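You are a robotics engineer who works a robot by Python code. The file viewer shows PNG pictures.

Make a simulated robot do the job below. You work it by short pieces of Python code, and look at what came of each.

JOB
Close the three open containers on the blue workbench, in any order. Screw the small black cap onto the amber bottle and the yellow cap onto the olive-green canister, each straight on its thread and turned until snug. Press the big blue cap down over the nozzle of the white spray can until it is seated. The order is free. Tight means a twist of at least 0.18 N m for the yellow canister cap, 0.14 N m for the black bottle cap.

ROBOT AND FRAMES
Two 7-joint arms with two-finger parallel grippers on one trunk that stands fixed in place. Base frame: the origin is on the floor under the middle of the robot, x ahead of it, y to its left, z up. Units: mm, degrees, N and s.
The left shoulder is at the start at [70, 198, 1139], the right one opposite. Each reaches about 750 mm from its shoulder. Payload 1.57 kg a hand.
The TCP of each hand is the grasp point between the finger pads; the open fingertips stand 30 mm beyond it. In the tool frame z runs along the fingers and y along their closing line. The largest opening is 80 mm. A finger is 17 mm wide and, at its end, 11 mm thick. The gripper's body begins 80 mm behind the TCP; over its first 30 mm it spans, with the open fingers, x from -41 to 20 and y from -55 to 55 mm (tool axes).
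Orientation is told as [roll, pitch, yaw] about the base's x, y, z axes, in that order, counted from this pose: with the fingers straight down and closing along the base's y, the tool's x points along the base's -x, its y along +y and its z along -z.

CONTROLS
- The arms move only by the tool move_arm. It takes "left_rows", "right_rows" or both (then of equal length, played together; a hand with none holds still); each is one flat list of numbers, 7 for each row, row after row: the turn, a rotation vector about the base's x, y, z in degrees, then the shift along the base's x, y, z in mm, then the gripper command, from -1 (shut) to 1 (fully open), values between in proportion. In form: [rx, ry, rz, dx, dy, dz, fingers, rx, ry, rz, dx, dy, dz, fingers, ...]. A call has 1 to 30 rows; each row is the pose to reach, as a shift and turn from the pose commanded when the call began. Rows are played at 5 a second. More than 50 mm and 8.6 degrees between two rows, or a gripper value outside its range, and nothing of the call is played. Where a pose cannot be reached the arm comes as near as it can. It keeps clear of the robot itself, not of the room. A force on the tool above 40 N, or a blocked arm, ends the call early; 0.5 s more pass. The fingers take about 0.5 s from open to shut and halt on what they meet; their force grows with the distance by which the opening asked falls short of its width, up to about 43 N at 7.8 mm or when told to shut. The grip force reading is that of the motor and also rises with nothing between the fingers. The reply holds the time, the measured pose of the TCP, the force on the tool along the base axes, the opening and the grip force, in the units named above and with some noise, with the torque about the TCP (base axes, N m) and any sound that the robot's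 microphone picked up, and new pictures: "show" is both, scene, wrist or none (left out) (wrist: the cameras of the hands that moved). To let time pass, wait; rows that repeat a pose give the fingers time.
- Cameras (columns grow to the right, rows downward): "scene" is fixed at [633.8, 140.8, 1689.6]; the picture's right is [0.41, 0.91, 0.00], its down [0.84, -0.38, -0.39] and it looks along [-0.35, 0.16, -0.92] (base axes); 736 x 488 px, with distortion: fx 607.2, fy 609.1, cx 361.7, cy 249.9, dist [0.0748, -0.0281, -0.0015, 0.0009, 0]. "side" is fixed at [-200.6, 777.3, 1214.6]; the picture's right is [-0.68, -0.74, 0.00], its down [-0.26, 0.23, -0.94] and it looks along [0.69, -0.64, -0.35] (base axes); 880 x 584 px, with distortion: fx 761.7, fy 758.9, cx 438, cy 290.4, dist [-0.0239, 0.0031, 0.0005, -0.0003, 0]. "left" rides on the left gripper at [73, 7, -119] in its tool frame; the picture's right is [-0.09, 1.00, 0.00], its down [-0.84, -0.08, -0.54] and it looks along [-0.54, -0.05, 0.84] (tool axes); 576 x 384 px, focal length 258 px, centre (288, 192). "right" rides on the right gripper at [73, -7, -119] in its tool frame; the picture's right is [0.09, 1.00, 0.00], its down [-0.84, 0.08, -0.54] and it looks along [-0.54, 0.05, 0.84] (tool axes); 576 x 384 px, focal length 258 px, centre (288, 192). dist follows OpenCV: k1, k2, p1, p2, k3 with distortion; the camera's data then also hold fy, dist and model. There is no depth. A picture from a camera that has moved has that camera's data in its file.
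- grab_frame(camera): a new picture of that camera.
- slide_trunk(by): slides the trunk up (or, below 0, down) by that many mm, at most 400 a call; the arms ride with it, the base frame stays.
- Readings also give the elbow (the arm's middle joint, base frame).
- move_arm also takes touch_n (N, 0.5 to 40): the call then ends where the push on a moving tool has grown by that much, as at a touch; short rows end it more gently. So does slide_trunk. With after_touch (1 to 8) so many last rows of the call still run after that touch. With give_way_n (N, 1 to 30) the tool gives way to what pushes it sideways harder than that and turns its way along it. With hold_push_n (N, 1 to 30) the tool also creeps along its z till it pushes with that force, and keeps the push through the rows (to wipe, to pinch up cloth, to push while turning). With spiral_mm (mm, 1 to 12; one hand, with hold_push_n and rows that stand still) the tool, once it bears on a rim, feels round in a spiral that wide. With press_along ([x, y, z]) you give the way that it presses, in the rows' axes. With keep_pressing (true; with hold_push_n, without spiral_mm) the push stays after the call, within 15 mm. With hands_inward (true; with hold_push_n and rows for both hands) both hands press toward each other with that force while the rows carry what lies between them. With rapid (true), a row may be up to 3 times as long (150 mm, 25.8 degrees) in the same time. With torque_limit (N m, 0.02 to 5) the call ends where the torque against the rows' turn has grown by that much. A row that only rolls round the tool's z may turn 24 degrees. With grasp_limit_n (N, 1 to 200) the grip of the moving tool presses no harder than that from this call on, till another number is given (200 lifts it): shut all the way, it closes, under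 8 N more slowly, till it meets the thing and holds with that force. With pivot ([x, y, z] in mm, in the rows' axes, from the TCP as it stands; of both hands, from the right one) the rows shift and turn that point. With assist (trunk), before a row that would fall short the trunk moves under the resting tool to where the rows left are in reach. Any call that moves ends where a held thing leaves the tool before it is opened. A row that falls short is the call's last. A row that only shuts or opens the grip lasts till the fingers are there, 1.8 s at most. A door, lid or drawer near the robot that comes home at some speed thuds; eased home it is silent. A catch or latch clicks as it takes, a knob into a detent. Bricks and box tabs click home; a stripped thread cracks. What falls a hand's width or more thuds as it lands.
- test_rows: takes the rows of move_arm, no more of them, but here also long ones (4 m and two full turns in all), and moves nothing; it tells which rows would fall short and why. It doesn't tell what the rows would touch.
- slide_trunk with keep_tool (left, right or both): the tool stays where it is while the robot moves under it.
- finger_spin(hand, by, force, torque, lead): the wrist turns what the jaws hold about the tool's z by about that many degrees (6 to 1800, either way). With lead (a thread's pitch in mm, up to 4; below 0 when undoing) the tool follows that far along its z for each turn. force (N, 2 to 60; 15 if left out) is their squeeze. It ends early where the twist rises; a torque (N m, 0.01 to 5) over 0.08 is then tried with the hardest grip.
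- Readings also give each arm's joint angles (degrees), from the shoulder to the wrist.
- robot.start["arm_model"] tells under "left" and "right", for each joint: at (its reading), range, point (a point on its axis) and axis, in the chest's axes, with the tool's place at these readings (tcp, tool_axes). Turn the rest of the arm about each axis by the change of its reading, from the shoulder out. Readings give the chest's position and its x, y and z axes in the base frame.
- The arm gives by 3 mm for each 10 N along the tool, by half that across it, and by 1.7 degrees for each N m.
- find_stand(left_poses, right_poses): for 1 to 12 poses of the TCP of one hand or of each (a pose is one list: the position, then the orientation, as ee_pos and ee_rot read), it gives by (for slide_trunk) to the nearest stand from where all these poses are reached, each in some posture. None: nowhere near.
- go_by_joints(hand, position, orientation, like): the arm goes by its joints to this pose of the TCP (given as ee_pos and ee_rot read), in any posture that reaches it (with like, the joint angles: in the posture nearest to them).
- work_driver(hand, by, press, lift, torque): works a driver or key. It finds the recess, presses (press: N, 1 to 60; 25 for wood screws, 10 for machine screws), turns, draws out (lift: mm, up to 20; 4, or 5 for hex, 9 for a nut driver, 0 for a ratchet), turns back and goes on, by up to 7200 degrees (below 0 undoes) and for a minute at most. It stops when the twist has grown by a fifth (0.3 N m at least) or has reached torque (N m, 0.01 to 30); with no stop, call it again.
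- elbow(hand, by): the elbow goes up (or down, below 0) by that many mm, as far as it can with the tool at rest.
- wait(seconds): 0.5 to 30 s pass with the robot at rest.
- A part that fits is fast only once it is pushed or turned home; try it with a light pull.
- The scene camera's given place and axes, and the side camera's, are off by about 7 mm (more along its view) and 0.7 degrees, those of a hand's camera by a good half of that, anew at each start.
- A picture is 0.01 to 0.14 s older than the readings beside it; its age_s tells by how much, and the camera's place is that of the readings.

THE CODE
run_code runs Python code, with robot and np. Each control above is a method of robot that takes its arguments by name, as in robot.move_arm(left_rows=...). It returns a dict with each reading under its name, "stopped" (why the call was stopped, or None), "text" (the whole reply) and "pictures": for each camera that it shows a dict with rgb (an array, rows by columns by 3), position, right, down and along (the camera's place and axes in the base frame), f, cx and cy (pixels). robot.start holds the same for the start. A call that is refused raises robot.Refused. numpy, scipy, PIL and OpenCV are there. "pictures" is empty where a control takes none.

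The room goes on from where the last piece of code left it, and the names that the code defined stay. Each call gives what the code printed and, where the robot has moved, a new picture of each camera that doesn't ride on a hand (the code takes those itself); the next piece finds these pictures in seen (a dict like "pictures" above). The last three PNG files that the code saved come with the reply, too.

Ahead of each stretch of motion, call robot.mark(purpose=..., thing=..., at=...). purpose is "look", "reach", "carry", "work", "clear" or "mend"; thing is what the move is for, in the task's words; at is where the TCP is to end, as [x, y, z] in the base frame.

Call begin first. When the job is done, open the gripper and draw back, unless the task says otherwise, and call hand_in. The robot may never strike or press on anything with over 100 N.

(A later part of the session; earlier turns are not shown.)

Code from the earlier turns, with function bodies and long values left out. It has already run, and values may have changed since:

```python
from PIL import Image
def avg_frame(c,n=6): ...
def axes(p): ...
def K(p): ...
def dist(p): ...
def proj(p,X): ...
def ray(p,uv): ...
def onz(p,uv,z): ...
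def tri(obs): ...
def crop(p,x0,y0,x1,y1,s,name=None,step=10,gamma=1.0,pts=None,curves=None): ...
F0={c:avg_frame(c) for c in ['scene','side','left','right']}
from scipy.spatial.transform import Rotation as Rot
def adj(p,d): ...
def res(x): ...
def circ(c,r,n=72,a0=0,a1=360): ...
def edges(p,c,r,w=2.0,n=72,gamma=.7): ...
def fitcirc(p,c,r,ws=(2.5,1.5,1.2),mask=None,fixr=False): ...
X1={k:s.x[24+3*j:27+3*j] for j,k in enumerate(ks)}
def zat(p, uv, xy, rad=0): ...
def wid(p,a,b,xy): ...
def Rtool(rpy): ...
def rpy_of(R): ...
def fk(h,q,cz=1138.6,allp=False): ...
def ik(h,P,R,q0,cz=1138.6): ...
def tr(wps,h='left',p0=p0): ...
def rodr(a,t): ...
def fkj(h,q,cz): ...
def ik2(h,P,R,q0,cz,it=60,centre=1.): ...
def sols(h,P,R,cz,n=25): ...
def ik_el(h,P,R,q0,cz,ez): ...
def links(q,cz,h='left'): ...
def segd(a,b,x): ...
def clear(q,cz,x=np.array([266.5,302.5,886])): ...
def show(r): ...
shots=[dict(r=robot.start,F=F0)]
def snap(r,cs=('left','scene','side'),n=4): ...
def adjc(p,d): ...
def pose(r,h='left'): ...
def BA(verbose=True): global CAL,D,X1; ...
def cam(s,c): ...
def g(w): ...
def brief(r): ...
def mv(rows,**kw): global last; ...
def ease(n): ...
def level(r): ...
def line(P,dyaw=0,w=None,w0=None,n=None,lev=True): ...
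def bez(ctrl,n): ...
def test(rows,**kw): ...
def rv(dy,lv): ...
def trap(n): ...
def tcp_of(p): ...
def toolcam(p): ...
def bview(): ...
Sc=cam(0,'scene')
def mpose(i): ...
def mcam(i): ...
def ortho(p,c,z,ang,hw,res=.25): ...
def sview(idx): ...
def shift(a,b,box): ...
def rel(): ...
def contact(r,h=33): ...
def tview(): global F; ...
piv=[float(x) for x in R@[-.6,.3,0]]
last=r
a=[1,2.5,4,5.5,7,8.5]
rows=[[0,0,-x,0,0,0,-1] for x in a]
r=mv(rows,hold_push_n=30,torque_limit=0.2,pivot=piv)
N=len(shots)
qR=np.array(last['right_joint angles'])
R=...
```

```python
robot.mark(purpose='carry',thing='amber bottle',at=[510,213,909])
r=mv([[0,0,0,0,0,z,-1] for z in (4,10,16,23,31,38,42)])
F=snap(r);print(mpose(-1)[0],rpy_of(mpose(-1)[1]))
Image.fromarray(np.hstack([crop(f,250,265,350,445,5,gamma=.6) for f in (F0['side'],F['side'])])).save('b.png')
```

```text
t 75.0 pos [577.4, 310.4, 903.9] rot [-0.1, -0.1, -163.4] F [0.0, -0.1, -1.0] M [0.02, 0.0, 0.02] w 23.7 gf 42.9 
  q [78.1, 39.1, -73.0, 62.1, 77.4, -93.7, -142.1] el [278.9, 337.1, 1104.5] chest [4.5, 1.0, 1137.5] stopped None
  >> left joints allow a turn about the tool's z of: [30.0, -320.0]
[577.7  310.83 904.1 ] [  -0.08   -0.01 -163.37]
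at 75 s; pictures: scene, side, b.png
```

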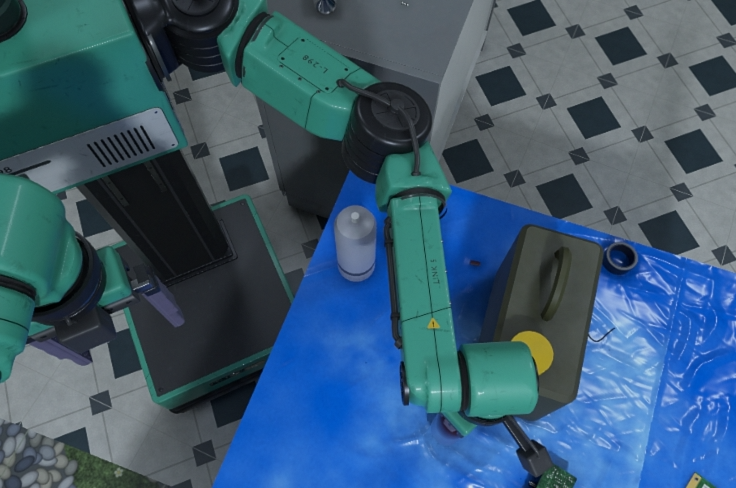

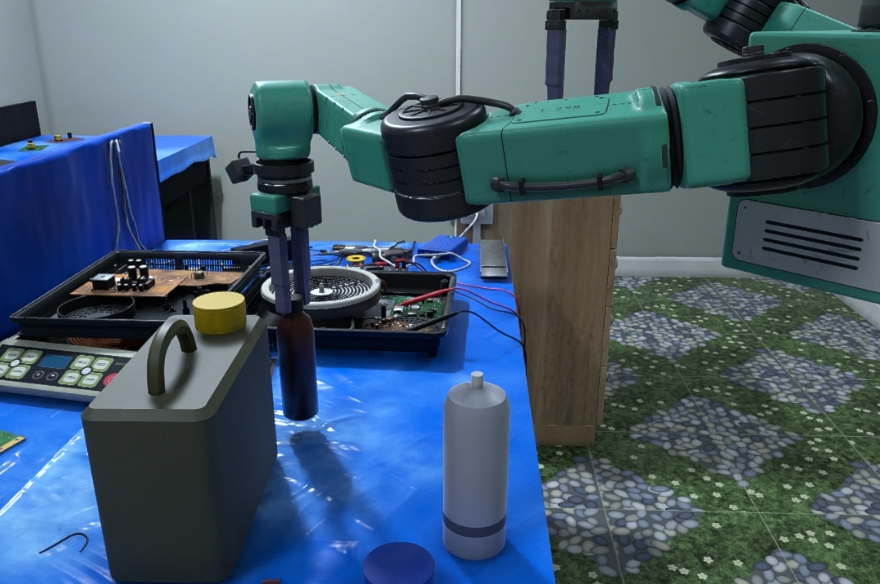

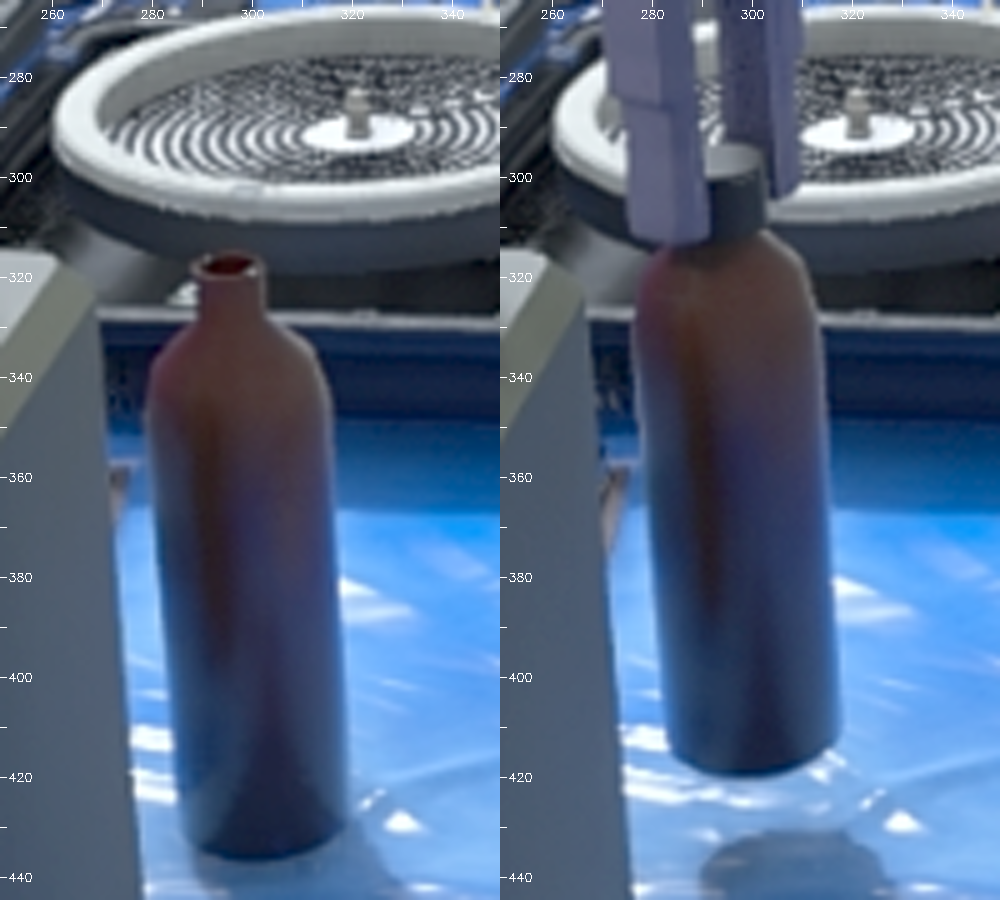

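```python
PL=mpose(-1)[0];PR,RR0=pose(last,'right');G=np.array([510,213,805.]);RG=Rtool([0,-55,55]);zt=RG[:,2];pre=G-zt*65
n=16;s=ease(n)
BR=bez([PR,[380,-5,1000],pre-zt*140,pre],n);rvR=np.degrees(Rot.from_matrix(RG@RR0.T).as_rotvec());sr=np.r_[ease(14),1,1]
rowsR=[[*(rvR*sr[i]),*(BR[i]-PR),g(80-8*s[i])] for i in range(n)]
sl=np.r_[0,0,0,0,ease(12)];dL=np.array([510,213,906])-PL
rowsL=[[0,0,40*sl[i],*(dL*sl[i]),-1] for i in range(n)]
def dense(L): return np.vstack([np.linspace(L[i],L[i+1],12) for i in range(len(L)-1)])
ql=np.array(last['left_joint angles']);qr=np.array(last['right_joint angles'])
for i in range(n):
    ql,e1,p1=ik2('left',PL+dL*sl[i],Rtool([0,0,-163.4+40*sl[i]]),ql,1138,it=15,centre=0)
    qr,e2,p2=ik2('right',BR[i],Rot.from_rotvec(np.radians(rvR*sr[i])).as_matrix()@RR0,qr,1138,it=15,centre=0)
    a=dense(links(ql,1138));b=dense(links(qr,1138,'right')+[BR[i]])
    print(BR[i].round(),qr.round(),round(e2,1),p2[3].round(),'gap',np.linalg.norm(a[:,None]-b[None],axis=2).min().round(),'L',ql[6].round(),clear(ql,1138).min())
fl=lambda rows:[float(x) for x in np.ravel(rows)]
print(np.linalg.norm(np.diff(np.array(rowsR)[:,:3],axis=0),axis=1).max(),np.linalg.norm(np.diff(BR,axis=0),axis=1).max())
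print(robot.test_rows(left_rows=fl(rowsL+[rowsL[-1]]),right_rows=fl(rowsR+[[*rvR,*(G-PR),1]]))['text'])
```

```text
[ 390.    9. 1129.] [ 106.   15.  -72.   75.  -80.  114. -116.] 0.0 [ 307. -238. 1216.] gap 292.0 L -143.0 219.0
[ 389.    8. 1118.] [ 105.   17.  -72.   80.  -81.  112. -116.] 0.0 [ 307. -248. 1209.] gap 292.0 L -143.0 219.0
[ 388.    8. 1100.] [ 102.   20.  -72.   87.  -83.  108. -117.] 0.0 [ 307. -262. 1198.] gap 293.0 L -143.0 219.0
[ 388.    9. 1077.] [  99.   24.  -72.   94.  -87.  102. -119.] 0.0 [ 305. -278. 1184.] gap 293.0 L -143.0 219.0
[ 390.   14. 1049.] [  95.   28.  -73.  102.  -92.   95. -121.] 0.0 [ 303. -292. 1168.] gap 291.0 L -142.0 219.0
[ 393.   22. 1020.] [  91.   31.  -75.  108.  -98.   88. -124.] 0.0 [ 299. -304. 1151.] gap 286.0 L -138.0 218.0
[400.  35. 990.] [  87.   33.  -77.  111. -105.   79. -127.] 0.0 [ 296. -311. 1134.] gap 277.0 L -132.0 216.0
[408.  53. 962.] [  83.   33.  -80.  113. -113.   71. -130.] 0.0 [ 294. -313. 1117.] gap 266.0 L -125.0 215.0
[419.  72. 936.] [  79.   32.  -83.  112. -121.   62. -134.] 0.0 [ 293. -310. 1100.] gap 247.0 L -117.0 214.0
[430.  93. 913.] [  76.   31.  -85.  108. -127.   53. -138.] 0.0 [ 294. -303. 1085.] gap 216.0 L -109.0 213.0
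[442. 113. 893.] [  73.   28.  -87.  103. -131.   45. -141.] 0.0 [ 295. -292. 1072.] gap 190.0 L -101.0 211.0
[454. 131. 876.] [  71.   25.  -89.   97. -134.   38. -145.] 0.0 [ 297. -279. 1061.] gap 170.0 L -93.0 210.0
[464. 147. 862.] [  70.   21.  -90.   91. -135.   32. -148.] 0.0 [ 299. -264. 1054.] gap 159.0 L -87.0 208.0
[472. 159. 851.] [  69.   18.  -91.   86. -134.   29. -150.] 0.0 [ 301. -250. 1049.] gap 153.0 L -81.0 207.0
[478. 167. 845.] [  69.   16.  -92.   82. -133.   28. -151.] 0.0 [ 302. -240. 1047.] gap 150.0 L -78.0 206.0
[479. 169. 842.] [  69.   15.  -92.   80. -133.   27. -151.] 0.0 [ 302. -236. 1047.] gap 148.0 L -77.0 206.0
8.122384104951063 34.06349150435259
every row is in reach
at 75 s; pictures: scene, side
```

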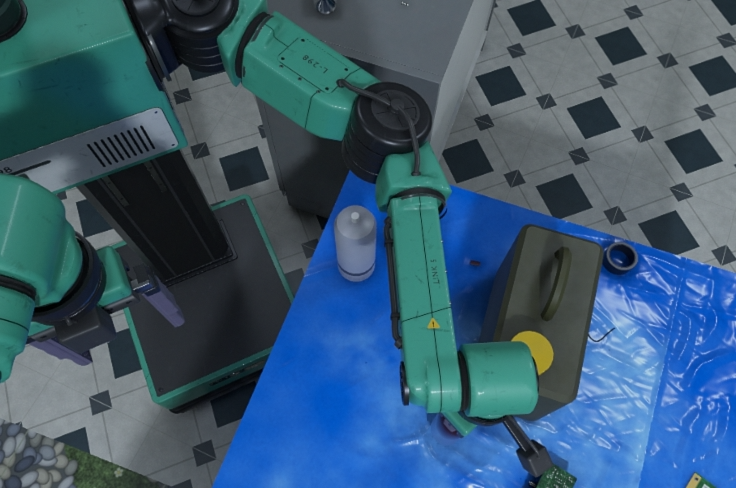

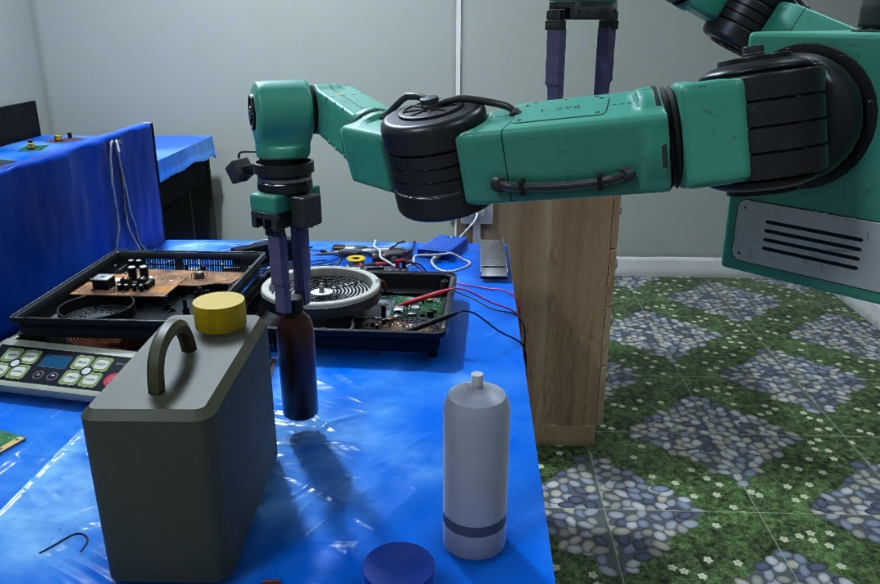

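```python
n=18;s=ease(n)
BR=bez([PR,[380,-5,1000],G-zt*230,G-zt*90,G],n);sr=np.r_[ease(14),np.ones(4)]
rowsR=[[*(rvR*sr[i]),*(BR[i]-PR),g(80-10*s[i])] for i in range(n)]
sl=np.r_[0,0,ease(10),np.ones(6)]
rowsL=[[0,0,40*sl[i],*(dL*sl[i]),-1] for i in range(n)]
ql=np.array(last['left_joint angles']);qr=np.array(last['right_joint angles']);gaps=[]
for i in range(n):
    ql,e1,p1=ik2('left',PL+dL*sl[i],Rtool([0,0,-163.4+40*sl[i]]),ql,1138,it=15,centre=0)
    qr,e2,p2=ik2('right',BR[i],Rot.from_rotvec(np.radians(rvR*sr[i])).as_matrix()@RR0,qr,1138,it=15,centre=0)
    gaps.append(np.linalg.norm(dense(links(ql,1138))[:,None]-dense(links(qr,1138,'right')+[BR[i]])[None],axis=2).min())
print(np.round(gaps),((BR-G)@RG).round()[-8:])
def briefR(r): print('R pos',r['right_ee_pos'],'rot',r['right_ee_rot'],'F',r['right_ft_force'],'M',r['right_moment'],'w',r['right_gripper_width'],'gf',r['right_gripper_force'],'q',r['right_joint angles'])
t=robot.test_rows(left_rows=fl(rowsL),right_rows=fl(rowsR))['text'];print(t)
if t.startswith('every') and min(gaps)>130:
    robot.mark(purpose='reach',thing='amber bottle',at=[510,213,805])
    last=r=robot.move_arm(left_rows=fl(rowsL),right_rows=fl(rowsR));brief(r);briefR(r)
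    F=snap(r,('left','right','scene','side'));P,R=mpose(-1);print(P,rpy_of(R))
    p=cam(-1,'right');ax=lambda z:P+R@[-.6,.3,P[2]-z]
    crop(p,120,60,456,340,3,'a.png',gamma=.6,pts=np.vstack([proj(p,circ(ax(z),22.7,36)) for z in (727,805)]))
```

```text
[292. 292. 291. 285. 275. 261. 245. 230. 200. 171. 153. 147. 147. 148. 148. 148. 148. 148.] [[  -3.   -2. -145.]
 [  -2.   -1. -112.]
 [  -1.   -1.  -81.]
 [  -0.   -0.  -54.]
 [  -0.   -0.  -32.]
 [  -0.   -0.  -15.]
 [  -0.   -0.   -4.]
 [   0.    0.    0.]]
every row is in reach
t 79.3 pos [509.8, 213.3, 905.5] rot [-0.4, -0.1, -123.6] F [0.2, -0.6, -1.2] M [0.01, -0.02, 0.0] w 23.7 gf 42.7 
  q [71.5, 47.1, -70.5, 97.3, 78.2, -97.3, -76.3] el [252.0, 363.9, 1085.7] chest [2.6, 1.8, 1139.5] stopped None
  >> left joints allow a turn about the tool's z of: [90.0, -250.0]
  >> right joints allow a turn about the tool's z of: [240.0, -100.0]
R pos [511.1, 211.7, 803.2] rot [0.5, -55.0, 54.8] F [0.5, 0.4, -0.5] M [0.03, 0.02, 0.02] w 70.8 gf 0.1 q [75.7, -3.4, -112.6, 53.4, -109.9, 9.8, -156.9]
[509.17 213.   905.14] [  -0.36   -0.03 -123.6 ]
at 79 s; pictures: scene, side, a.png
```

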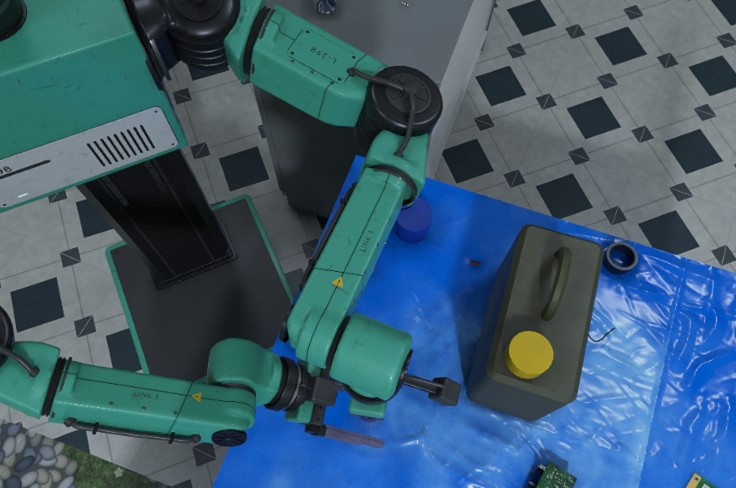

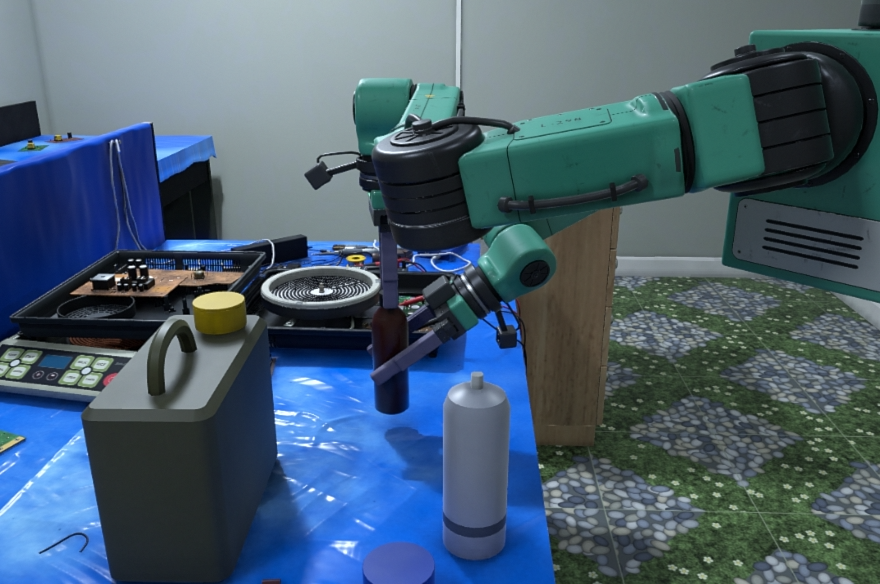

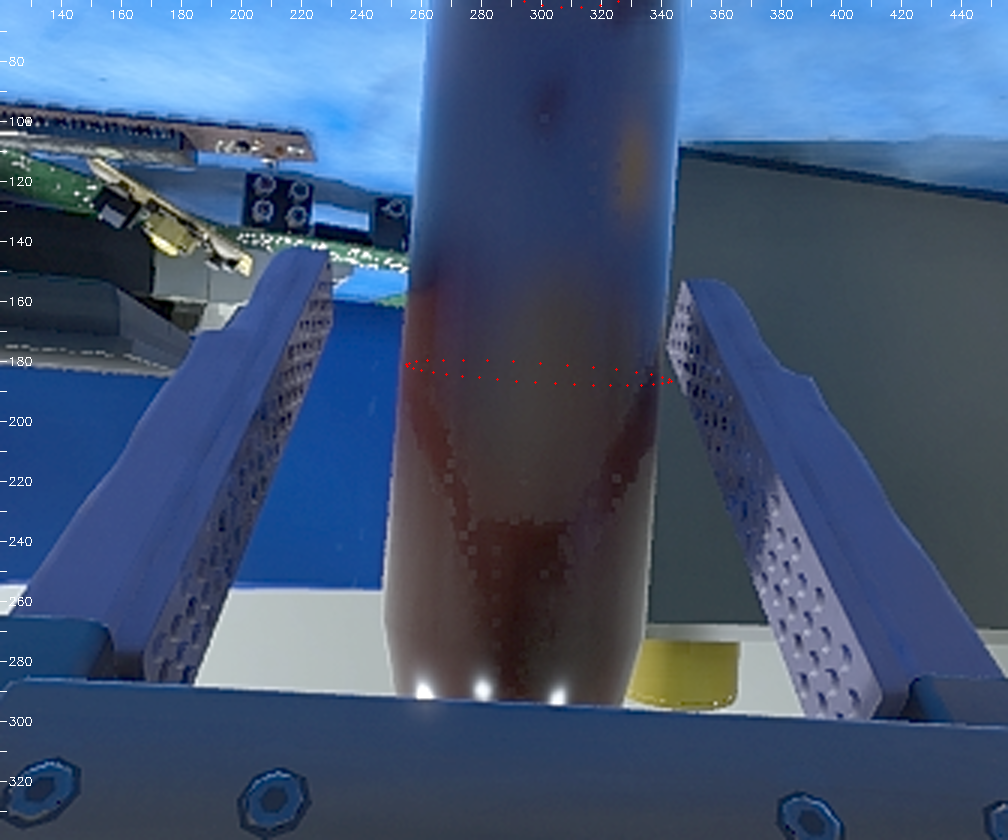

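```python
tsr=[];Asr=[]
for sh in (shots[0],shots[-1]):
    Pq,Rq=pose(sh['r'],'right');p=sh['F']['right'];tsr.append((p['position']-Pq)@Rq);Asr.append(axes(p)@Rq)
print(tsr)
q=dict(F['right']);q['position']=tsr[0];q['right'],q['down'],q['along']=Asr[0];tcR=adjc(q,D['right'])
o,dv=ray(tcR,(296.8,184));X=o+dv*(-(o[[0,2]]@dv[[0,2]])/(dv[[0,2]]@dv[[0,2]]));print('bottle in right tool',X)
Pq,Rq=pose(last,'right');kin=(ax(803)-Pq)@Rq;print(kin)
off=float(np.clip((2*X[1]+kin[1])/3*.75,-3,3));d=Rq[:,1]*off;print(off)
last=r=robot.move_arm(right_rows=fl([[0,0,0,*d,g(60)],[0,0,0,*d,g(53)],[0,0,0,*d,-1]]),grasp_limit_n=30);brief(r);briefR(r)
```

```text
[array([  74.8,   -5.5, -119.3]), array([  72.51,   -7.24, -119.49])]
bottle in right tool [0.51 3.94 0.3 ]
[ 0.57  2.66 -0.44]
2.632765518449014
t 81.1 pos [509.3, 212.5, 905.1] rot [-0.1, -0.2, -123.7] F [1.4, -2.6, -0.5] M [-0.12, -0.05, -0.05] w 23.7 gf 42.1 
  q [71.4, 47.2, -70.5, 97.5, 78.2, -97.1, -76.4] el [252.0, 363.9, 1085.7] chest [2.5, 1.7, 1139.5] stopped None
  >> right joints allow a turn about the tool's z of: [230.0, -100.0]
R pos [509.3, 213.1, 803.3] rot [0.2, -54.7, 54.7] F [0.2, 2.4, 1.1] M [-0.12, 0.09, 0.06] w 45.5 gf 26.8 q [75.1, -3.2, -110.6, 54.5, -114.7, 11.7, -153.7]
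at 81 s; pictures: scene, side
```

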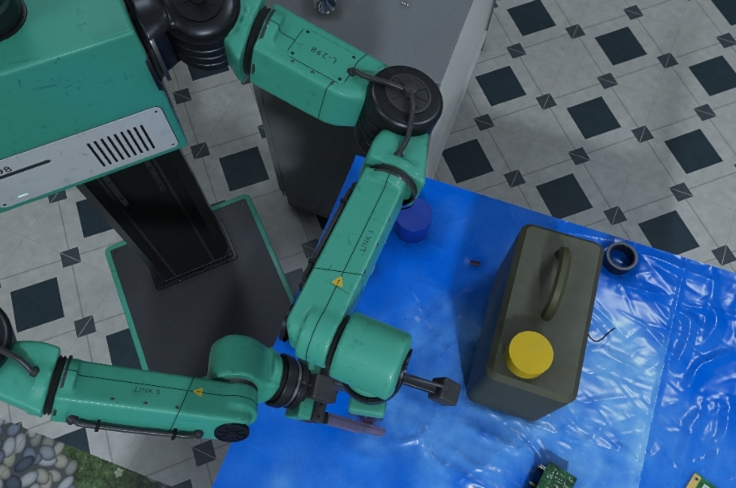

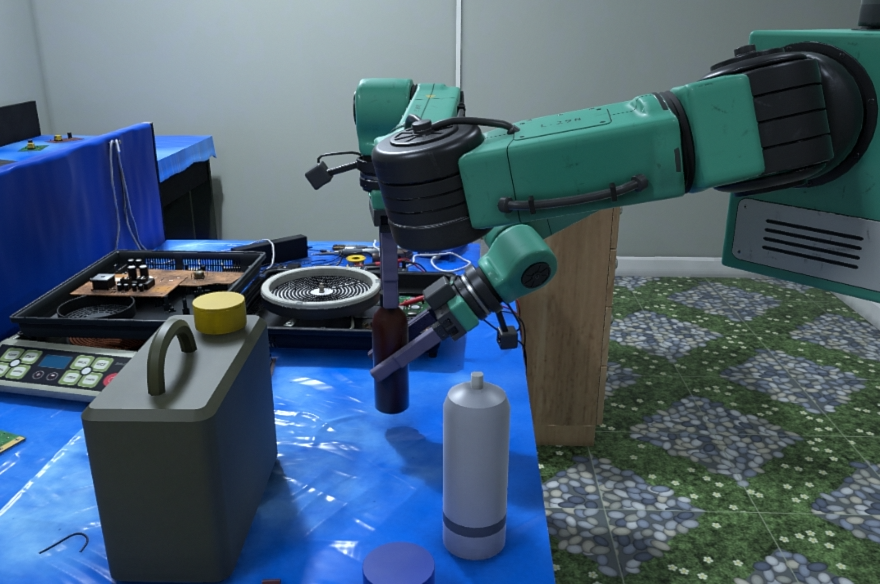

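```python
robot.mark(purpose='work',thing='small black cap',at=[509,213,905])
a=np.arange(1,21)*1.3
r=mv([[0,0,-x,0,0,-x*3/360,-1] for x in a],torque_limit=0.27);briefR(r)
```

```text
t 84.8 pos [511.6, 214.8, 904.6] rot [0.4, 0.5, -135.3] F [2.4, -0.6, -1.1] M [-0.04, -0.1, 0.15] w 23.7 gf 42.9 
  q [71.4, 47.5, -70.7, 97.7, 77.7, -96.4, -88.0] el [253.3, 365.0, 1086.6] chest [2.5, 1.7, 1139.5] stopped stopped in row 11 (left hand): the torque grew by the amount asked; the commanded pose is now the measured one
  >> left joints allow a turn about the tool's z of: [80.0, -270.0]
  >> stopped in row 11 (left hand): the torque grew by the amount asked; the commanded pose is now the measured one
R pos [512.0, 213.7, 803.6] rot [-0.7, -55.1, 54.9] F [-2.0, 0.1, 1.1] M [-0.01, -0.05, -0.15] w 45.5 gf 26.6 q [74.2, -3.6, -109.1, 53.8, -118.2, 12.4, -151.8]
at 85 s; pictures: scene, side
```

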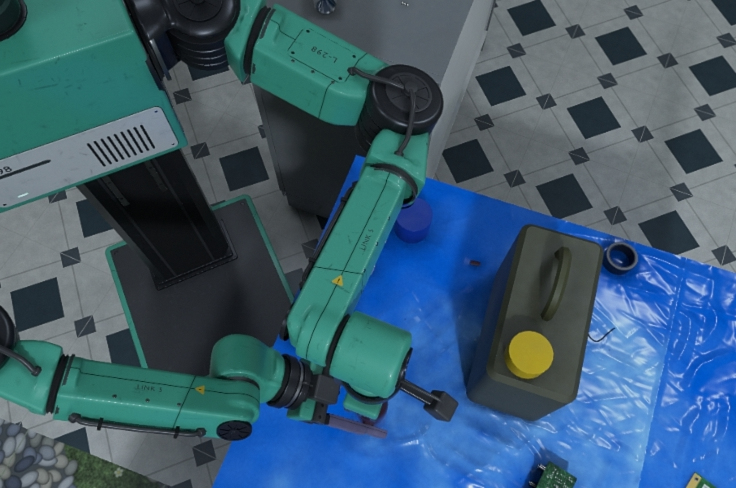

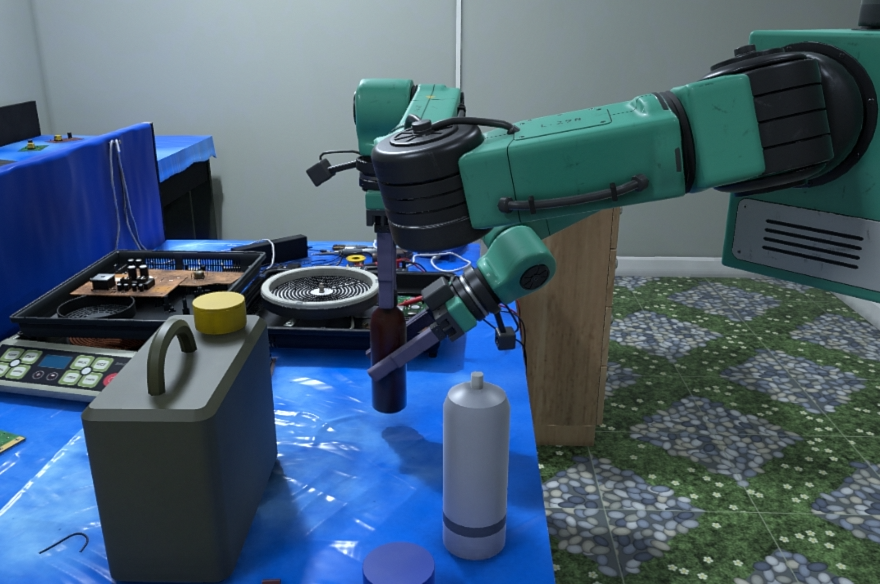

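```python
robot.mark(purpose='carry',thing='amber bottle',at=[576,310,880])
PL=np.array(last['left_ee_pos']);Pq,Rq=pose(last,'right');n=15;s=ease(n)
BR=bez([Pq,Pq-zt*90,Pq-zt*220,[385,0,1000],[390,8,1080]],n)
rvB=np.degrees(Rot.from_matrix(RR0@Rq.T).as_rotvec());sr=np.r_[0,0,0,trap(12)]
rowsR=[[0,0,0,0,0,0,g(72)]]*2+[[*(rvB*sr[i]),*(BR[i]-Pq),g(72+8*s[i])] for i in range(n)]
sl=np.r_[0,0,ease(11),1,1];dL=np.array([576,310,905])-PL;lv=level(last)*.8;dz=np.r_[np.zeros(9),ease(6)]*-17
rowsL=[[0,0,0,0,0,0,-1]]*2+[[*rv(-10*sl[i],lv*sl[i]),*(dL*sl[i]+[0,0,dz[i]]),-1] for i in range(n)]
t=robot.test_rows(left_rows=fl(rowsL),right_rows=fl(rowsR))['text'];print(t)
if t.startswith('every'):
    last=r=robot.move_arm(left_rows=fl(rowsL),right_rows=fl(rowsR));brief(r);briefR(r)
    if r['stopped'] is None:
        lv=level(last)*.7
        r=mv([[*lv,0,0,-z,-1] for z in np.arange(2,17,2.)],touch_n=3)
    F=snap(r)
    Image.fromarray(np.hstack([crop(f,250,265,350,445,5,gamma=.6) for f in (F0['side'],F['side'])])).save('b.png')
```

```text
every row is in reach
t 89.5 pos [576.0, 310.1, 889.0] rot [-0.1, 0.0, -145.3] F [0.7, 0.0, 0.7] M [-0.01, 0.01, -0.01] w 23.7 gf 42.5 
  q [75.5, 38.9, -71.9, 62.7, 75.7, -92.7, -123.7] el [275.2, 337.2, 1094.3] chest [2.7, 1.4, 1139.3] stopped None
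  >> left joints allow a turn about the tool's z of: [40.0, -300.0]
  >> right joints allow a turn about the tool's z of: [310.0, -60.0]
R pos [386.5, 8.7, 1081.7] rot [0.4, 0.0, 0.2] F [0.9, -0.5, -0.4] M [-0.01, -0.07, 0.02] w 79.5 gf 0.1 q [107.9, 20.2, -83.8, 83.9, -74.3, 103.4, -113.7]
t 91.5 pos [574.8, 308.2, 879.7] rot [-0.2, 0.0, -145.3] F [-0.7, -0.3, 1.0] M [0.02, -0.02, 0.03] w 23.7 gf 42.0 
  q [74.5, 38.6, -72.0, 62.2, 75.3, -91.6, -123.8] el [274.2, 333.3, 1088.9] chest [2.5, 1.3, 1139.2] stopped stopped in row 7 (left hand): the force on the tool changed by as much as was asked; the commanded pose now lies on the row's line, as far along as the tool got
  >> left joints allow a turn about the tool's z of: [40.0, -320.0]
  >> stopped in row 7 (left hand): the force on the tool changed by as much as was asked; the commanded pose now lies on the row's line, as far along as the tool got
at 91 s; pictures: scene, side, b.png
```

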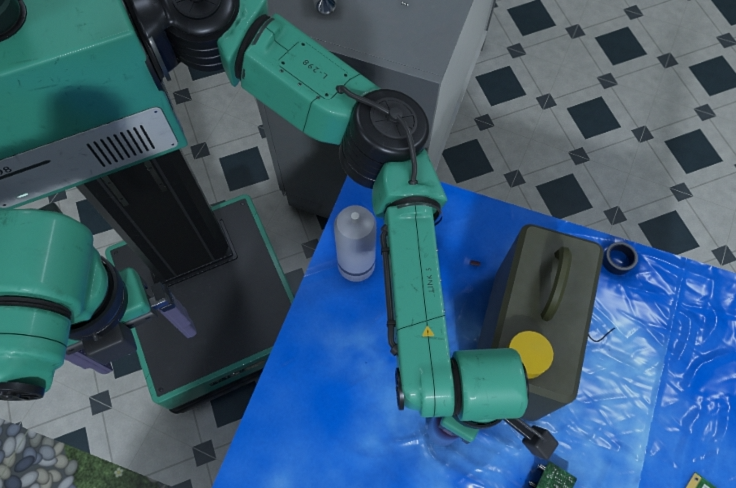

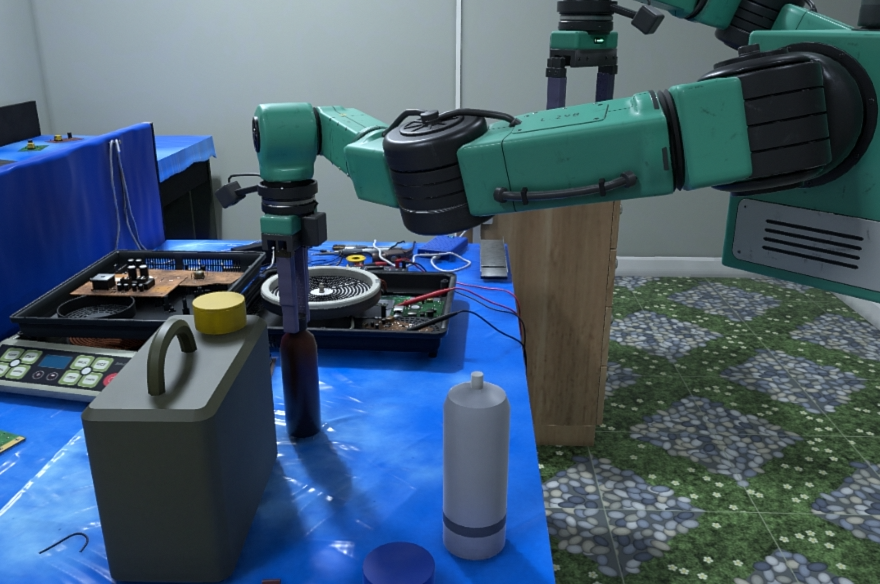

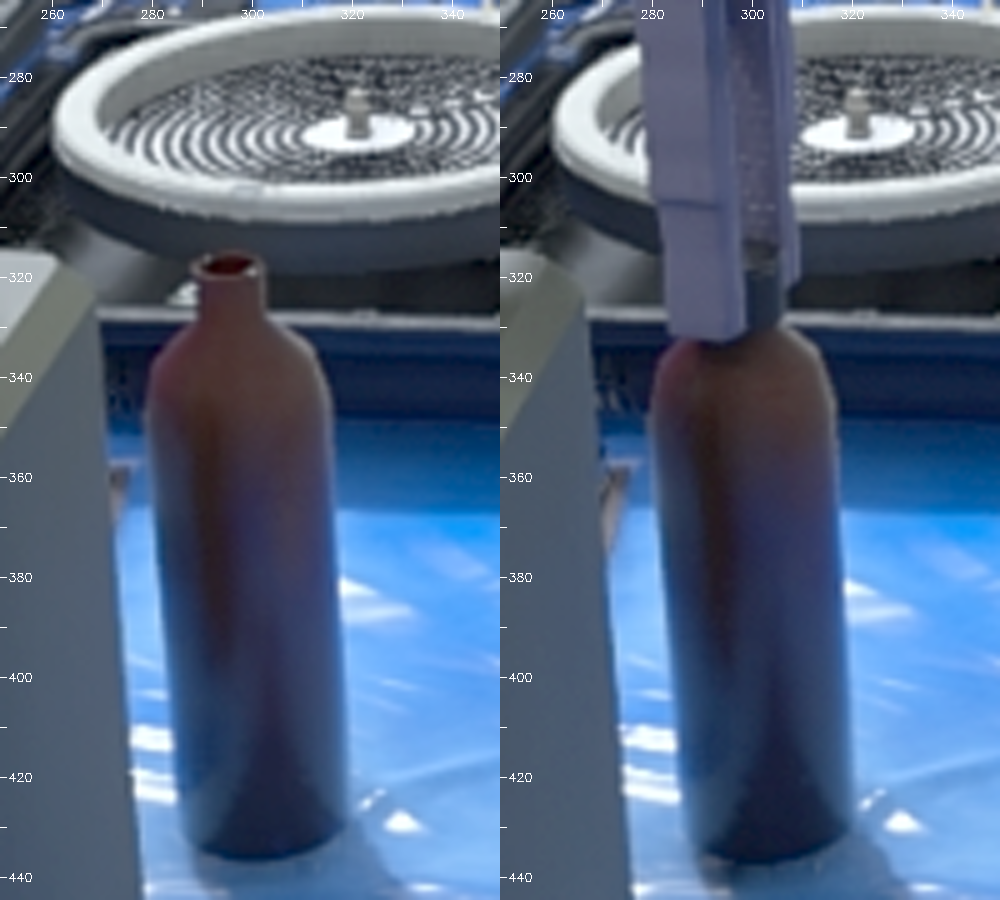

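```python
P=np.array(last['left_ee_pos']);P1=P+[0,0,32];n=15;s=ease(n)
B=bez([P1,[565,308,975],[420,350,960],[241,424,930],[241,424,815]],n)
q=np.array(last['left_joint angles'])
for i in range(n):
    q,e,pts=ik2('left',B[i],Rtool([0,0,-145+10*s[i]]),q,1139,it=15,centre=0);print(B[i].round(),q.round(),round(e,1),pts[3].round(),clear(q,1139,np.array([266,303,893])),round((914-B[i,0]-B[i,1])/1.414))
for Pp,cz in [((241,424,780),1139),((241,424,748),1139),((241,424,953),1344),((250,380,953),1344),((258,340,953),1344),((266,303,953),1344),((266,303,905),1344)]:
    q,e,pts=ik2('left',np.array(Pp,float),Rtool([0,0,-135]),q,cz,it=30,centre=0);print(Pp,q.round(),round(e,1),pts[3].round(),clear(q,cz,np.array([266,303,893])))
for cz in (1300,1344,1366):
    print(cz,[(a.round(),round(b)) for a,b,c in sols('left',(266,303,953),Rtool([0,0,-135]),cz,15)[:3]])
rows=[[0,0,0,0,0,32,0]]+[[0,0,10*s[i],*(B[i]-P),1] for i in range(n)]+[[0,0,10,*(np.array([241,424,748])-P),1]]
test(rows)
```

```text
[574. 308. 917.] [  78.   39.  -71.   63.   76.  -96. -123.] 0.0 [ 278.  335. 1104.] [214. 214. 240. 373. 325.] 23
[566. 310. 930.] [  78.   42.  -70.   68.   77.  -98. -121.] 0.0 [ 272.  344. 1107.] [218. 218. 244. 374. 322.] 27
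[546. 315. 942.] [  77.   48.  -68.   77.   79. -100. -118.] 0.0 [ 256.  364. 1109.] [224. 224. 245. 366. 309.] 37
[518. 324. 950.] [  76.   55.  -66.   87.   81. -101. -114.] 0.0 [ 232.  388. 1109.] [234. 234. 245. 349. 287.] 51
[484. 335. 952.] [  73.   64.  -65.   98.   84. -101. -110.] 0.0 [ 200.  411. 1112.] [250. 246. 249. 328. 260.] 68
[446. 347. 949.] [  70.   74.  -63.  108.   87.  -99. -108.] 0.0 [ 163.  430. 1119.] [272. 259. 257. 305. 230.] 85
[407. 361. 944.] [  67.   84.  -63.  118.   90.  -94. -108.] 0.0 [ 121.  443. 1131.] [295. 276. 262. 283. 200.] 103
[367. 375. 934.] [  64.   95.  -64.  125.   92.  -89. -109.] 0.0 [  79.  448. 1149.] [315. 298. 258. 262. 173.] 121
[330. 389. 920.] [  62.  105.  -68.  132.   92.  -82. -111.] 0.0 [  40.  445. 1167.] [327. 320. 243. 243. 152.] 138
[296. 402. 903.] [  61.  113.  -72.  136.   91.  -76. -113.] 0.0 [   9.  437. 1183.] [331. 338. 225. 225. 137.] 152
[270. 413. 881.] [  59.  119.  -78.  138.   88.  -69. -116.] 0.0 [  -9.  429. 1194.] [332. 348. 207. 207. 129.] 164
[252. 420. 858.] [  57.  121.  -83.  138.   84.  -63. -116.] 0.0 [ -15.  426. 1200.] [332. 350. 189. 189. 126.] 172
[243. 423. 836.] [  55.  120.  -87.  137.   80.  -58. -115.] 0.0 [ -12.  427. 1199.] [332. 345. 172. 172. 124.] 175
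[241. 424. 820.] [  54.  119.  -90.  136.   78.  -56. -114.] 0.0 [  -6.  430. 1196.] [332. 339. 160. 160. 124.] 176
[241. 424. 815.] [  53.  118.  -91.  136.   77.  -55. -113.] 0.0 [  -4.  431. 1194.] [332. 336. 155. 155. 124.] 176
(241, 424, 780) [  51.  113.  -96.  132.   71.  -50. -110.] 0.0 [  14.  438. 1182.] [331. 317. 129. 129. 124.]
(241, 424, 748) [  50.  107. -100.  127.   66.  -45. -106.] 0.0 [  31.  444. 1167.] [328. 299. 109. 109. 124.]
(241, 424, 953) [  50.  107. -100.  127.   66.  -45. -106.] 0.0 [  31.  444. 1372.] [502. 463. 284. 284. 187.]
(250, 380, 953) [  49.  104. -100.  132.   59.  -48.  -96.] 0.0 [  41.  446. 1363.] [501. 449. 277. 277. 161.]
(258, 340, 953) [  50.  100. -100.  136.   53.  -52.  -87.] 0.0 [  55.  448. 1351.] [496. 433. 275. 272. 145.]
(266, 303, 953) [  50.   94. -100.  138.   49.  -57.  -79.] 0.0 [  74.  448. 1335.] [487. 414. 276. 270. 140.]
(266, 303, 905) [  46.   87. -104.  129.   43.  -51.  -75.] 0.0 [  96.  445. 1311.] [468. 380. 229. 222.  92.]
1300 [(array([   5.,  102.,  -41.,  123., -100.,   53.,   76.]), 21), (array([  47.,   98.,  -79.,  123., -104.,   60.,   74.]), 21), (array([ -45.,   59.,   27.,  125., -120.,   86.,   62.]), 19)]
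1344 [(array([  49.,   92.,  -88.,  117., -109.,   55.,   76.]), 27), (array([ -43.,   66.,   16.,  118., -121.,   74.,   65.]), 23), (array([-50., 143., -26., 131.,   7., -10.,  -6.]), 4)]
1366 [(array([ -26.,   86.,  -14.,  114., -112.,   55.,   75.]), 30), (array([ -40.,   50.,   -1.,  133.,   36.,  -82., -103.]), 11), (array([ 28.,  91., -82., 134.,  46., -54., -77.]), 10)]
every row is in reach
at 91 s; pictures: scene, side
```

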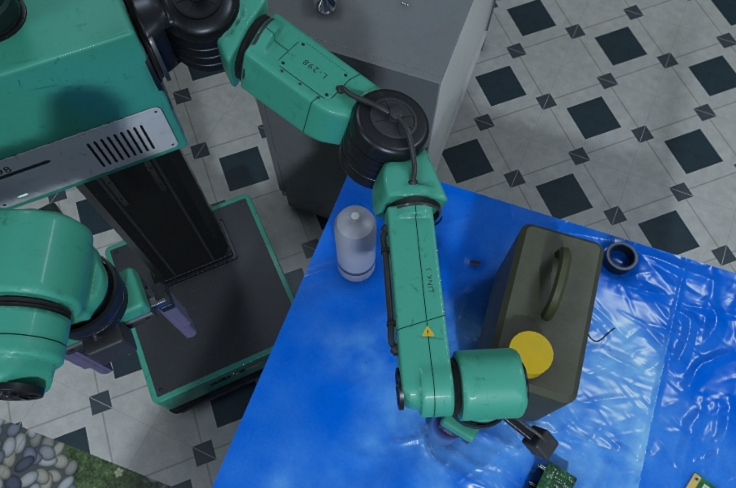

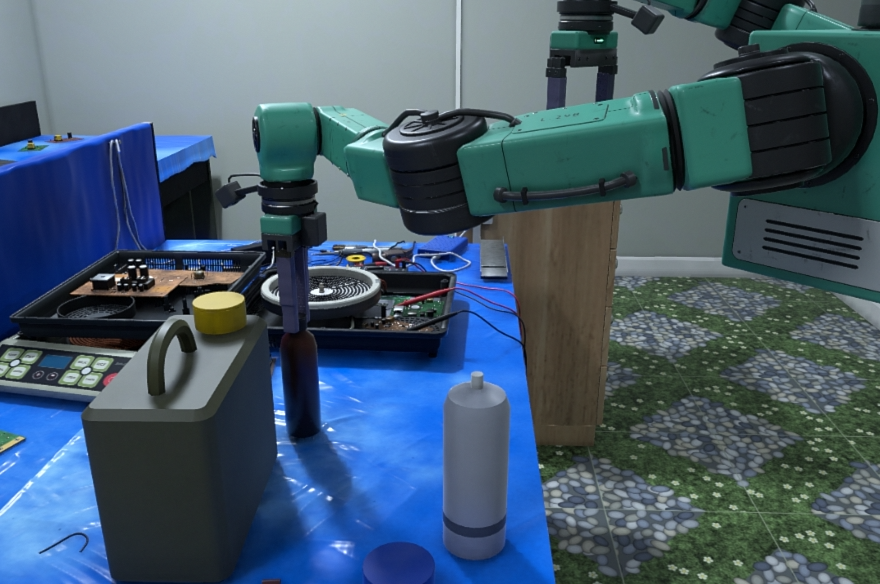

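```python
robot.mark(purpose='clear',thing='amber bottle',at=[575,309,912])
r=mv([[0,0,0,0,0,0,g(40)],[0,0,0,0,0,5,g(40)],[0,0,0,0,0,18,g(40)],[0,0,0,0,0,32,g(40)]])
if r['stopped'] is None and r['left_gripper_width']>35:
    P=np.array(last['left_ee_pos'])
    B=bez([P,[565,308,975],[420,350,960],[241,424,930],[241,424,812]],n)
    rows=[[0,0,10*s[i],*(B[i]-P),g(40+40*s[i])] for i in range(n)]
    robot.mark(purpose='reach',thing='big blue cap',at=[241,424,748])
    r=mv(rows);F=snap(r)
    p=mcam(-1);cc,rr,e,q=fitcirc(p,X1['bcap'],32.3,ws=(4,2,1.5));print(cc,rr,q,mpose(-1)[0])
    crop(p,100,40,480,320,3,'a.png',gamma=.6,pts=np.r_[proj(p,circ(cc,rr)),proj(p,circ([*cc[:2],700],rr,36))])
```

```text
t 92.9 pos [575.7, 309.5, 912.2] rot [-0.1, 0.0, -145.3] F [0.0, 0.0, -0.2] M [0.0, 0.03, 0.02] w 39.7 gf 0.1 
  q [77.4, 39.0, -70.5, 63.1, 75.9, -95.7, -123.6] el [278.3, 335.5, 1102.5] chest [2.4, 1.3, 1139.3] stopped None
  >> left joints allow a turn about the tool's z of: [50.0, -300.0]
t 96.4 pos [240.0, 423.4, 810.9] rot [-0.3, -0.3, -135.4] F [-0.2, 0.0, 0.3] M [-0.03, 0.0, -0.02] w 79.8 gf 0.0 
  q [54.8, 117.5, -92.1, 135.8, 76.0, -55.7, -113.1] el [-6.8, 432.0, 1190.9] chest [1.7, 1.7, 1138.1] stopped None
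  >> left joints allow a turn about the tool's z of: [60.0, -290.0]
[240.06 423.16 751.89] 31.832247416475784 0.2697348347256905 [239.93 423.51 811.03]
at 96 s; pictures: scene, side, a.png
```

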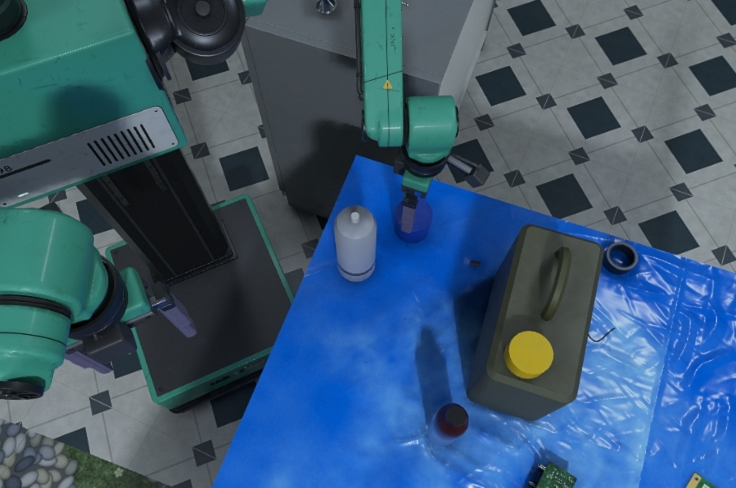

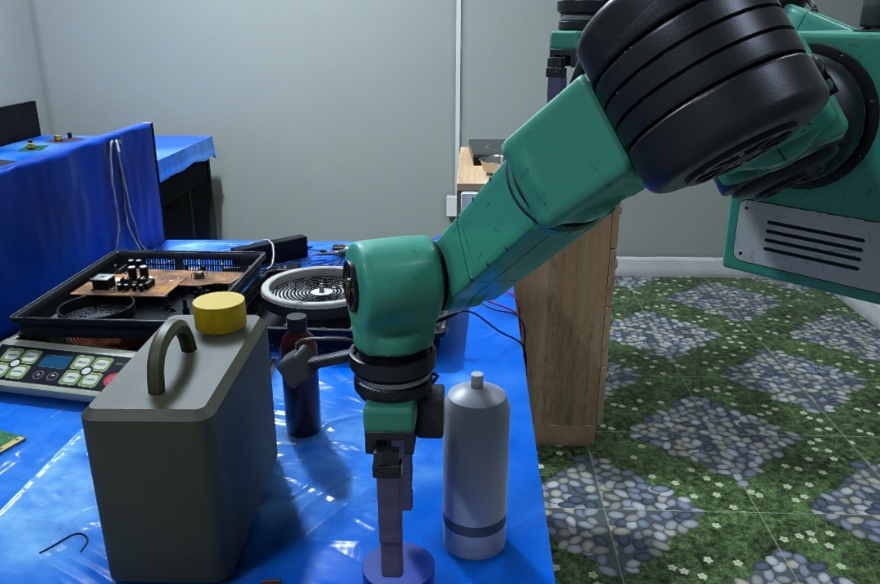

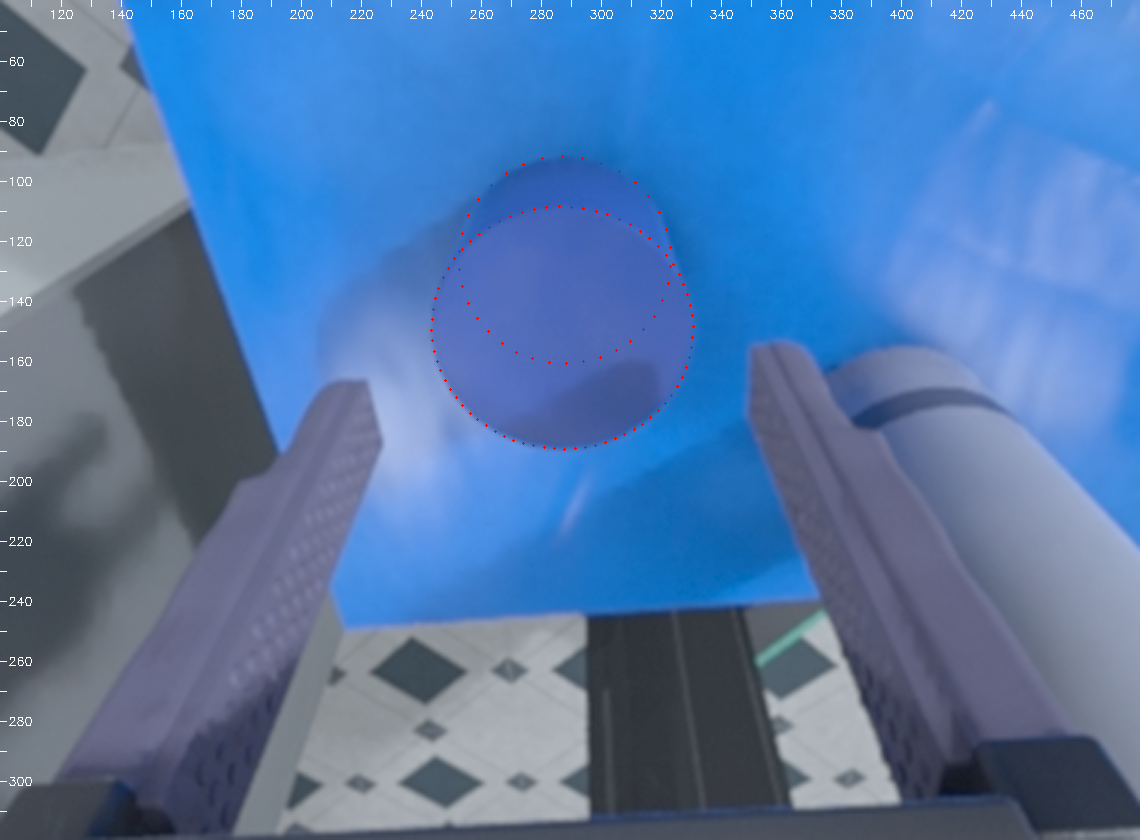

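```python
print(onz(Sc,(363,130),1020),onz(Sc,(357,80),1070))
lv=level(last)*.6;d=np.array([.3,-.2,749-811.])
r=mv([[*(lv*s),*(d*s),1] for s in ease(6)])
F=snap(r,('left',));P,R=mpose(-1)
tc=toolcam(F['left']);cb,rr,e,q=fitcirc(tc,[0,0,P[2]-751.5],31.9,ws=(5,2.5,1.5));print(P,rpy_of(R),'cap in tool',cb,rr,q)
if r['stopped'] is None and np.linalg.norm(cb[:2])<4:
    d=R@[cb[0],cb[1],0];m=np.linalg.norm(d);d=d*max(0,m-.6)/m
    r=mv([[0,0,0,*d,g(74)],[0,0,0,*d,-1]],grasp_limit_n=200)
    F=snap(r);P,R=mpose(-1);Pg=P.copy();Rg=R.copy()
    tc=toolcam(F['left']);cb,rr,e,q=fitcirc(tc,[0,0,P[2]-751.5],31.9,ws=(4,2.5,1.5));print(P,rpy_of(R),'cap in tool',cb,rr,q)
crop(tc,180,90,400,280,5,'a.png',gamma=.6,pts=np.r_[proj(tc,circ(cb,rr)),proj(tc,circ(cb+[0,0,51.5],rr,36))])
```

```text
[ 216.06  339.12 1020.  ] [ 177.21  348.68 1070.  ]
t 98.6 pos [241.1, 423.9, 750.2] rot [0.2, 0.1, -135.5] F [-0.5, 0.3, 0.0] M [-0.01, 0.01, 0.0] w 79.8 gf 0.1 
  q [49.8, 108.2, -99.6, 128.1, 65.5, -45.4, -106.5] el [25.4, 443.8, 1169.6] chest [1.8, 1.8, 1138.1] stopped None
  >> left joints allow a turn about the tool's z of: [60.0, -280.0]
[240.81 423.73 749.96] [   0.11    0.16 -135.48] cap in tool [-0.71 -0.21 -1.54] 31.86648319216067 0.11286876567940507
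t 100.0 pos [240.9, 423.6, 749.9] rot [0.1, -0.2, -135.4] F [0.2, 0.3, -0.4] M [0.04, 0.0, -0.01] w 63.6 gf 43.3 
  q [49.8, 108.0, -99.5, 127.9, 66.0, -45.5, -106.8] el [27.3, 443.6, 1168.3] chest [1.8, 1.8, 1138.1] stopped None
  >> left joints allow a turn about the tool's z of: [60.0, -280.0]
[240.87 424.   749.7 ] [   0.04   -0.1  -135.44] cap in tool [-0.56  0.49 -1.8 ] 31.813365523522172 0.14979868437507643
at 100 s; pictures: scene, side, a.png
```

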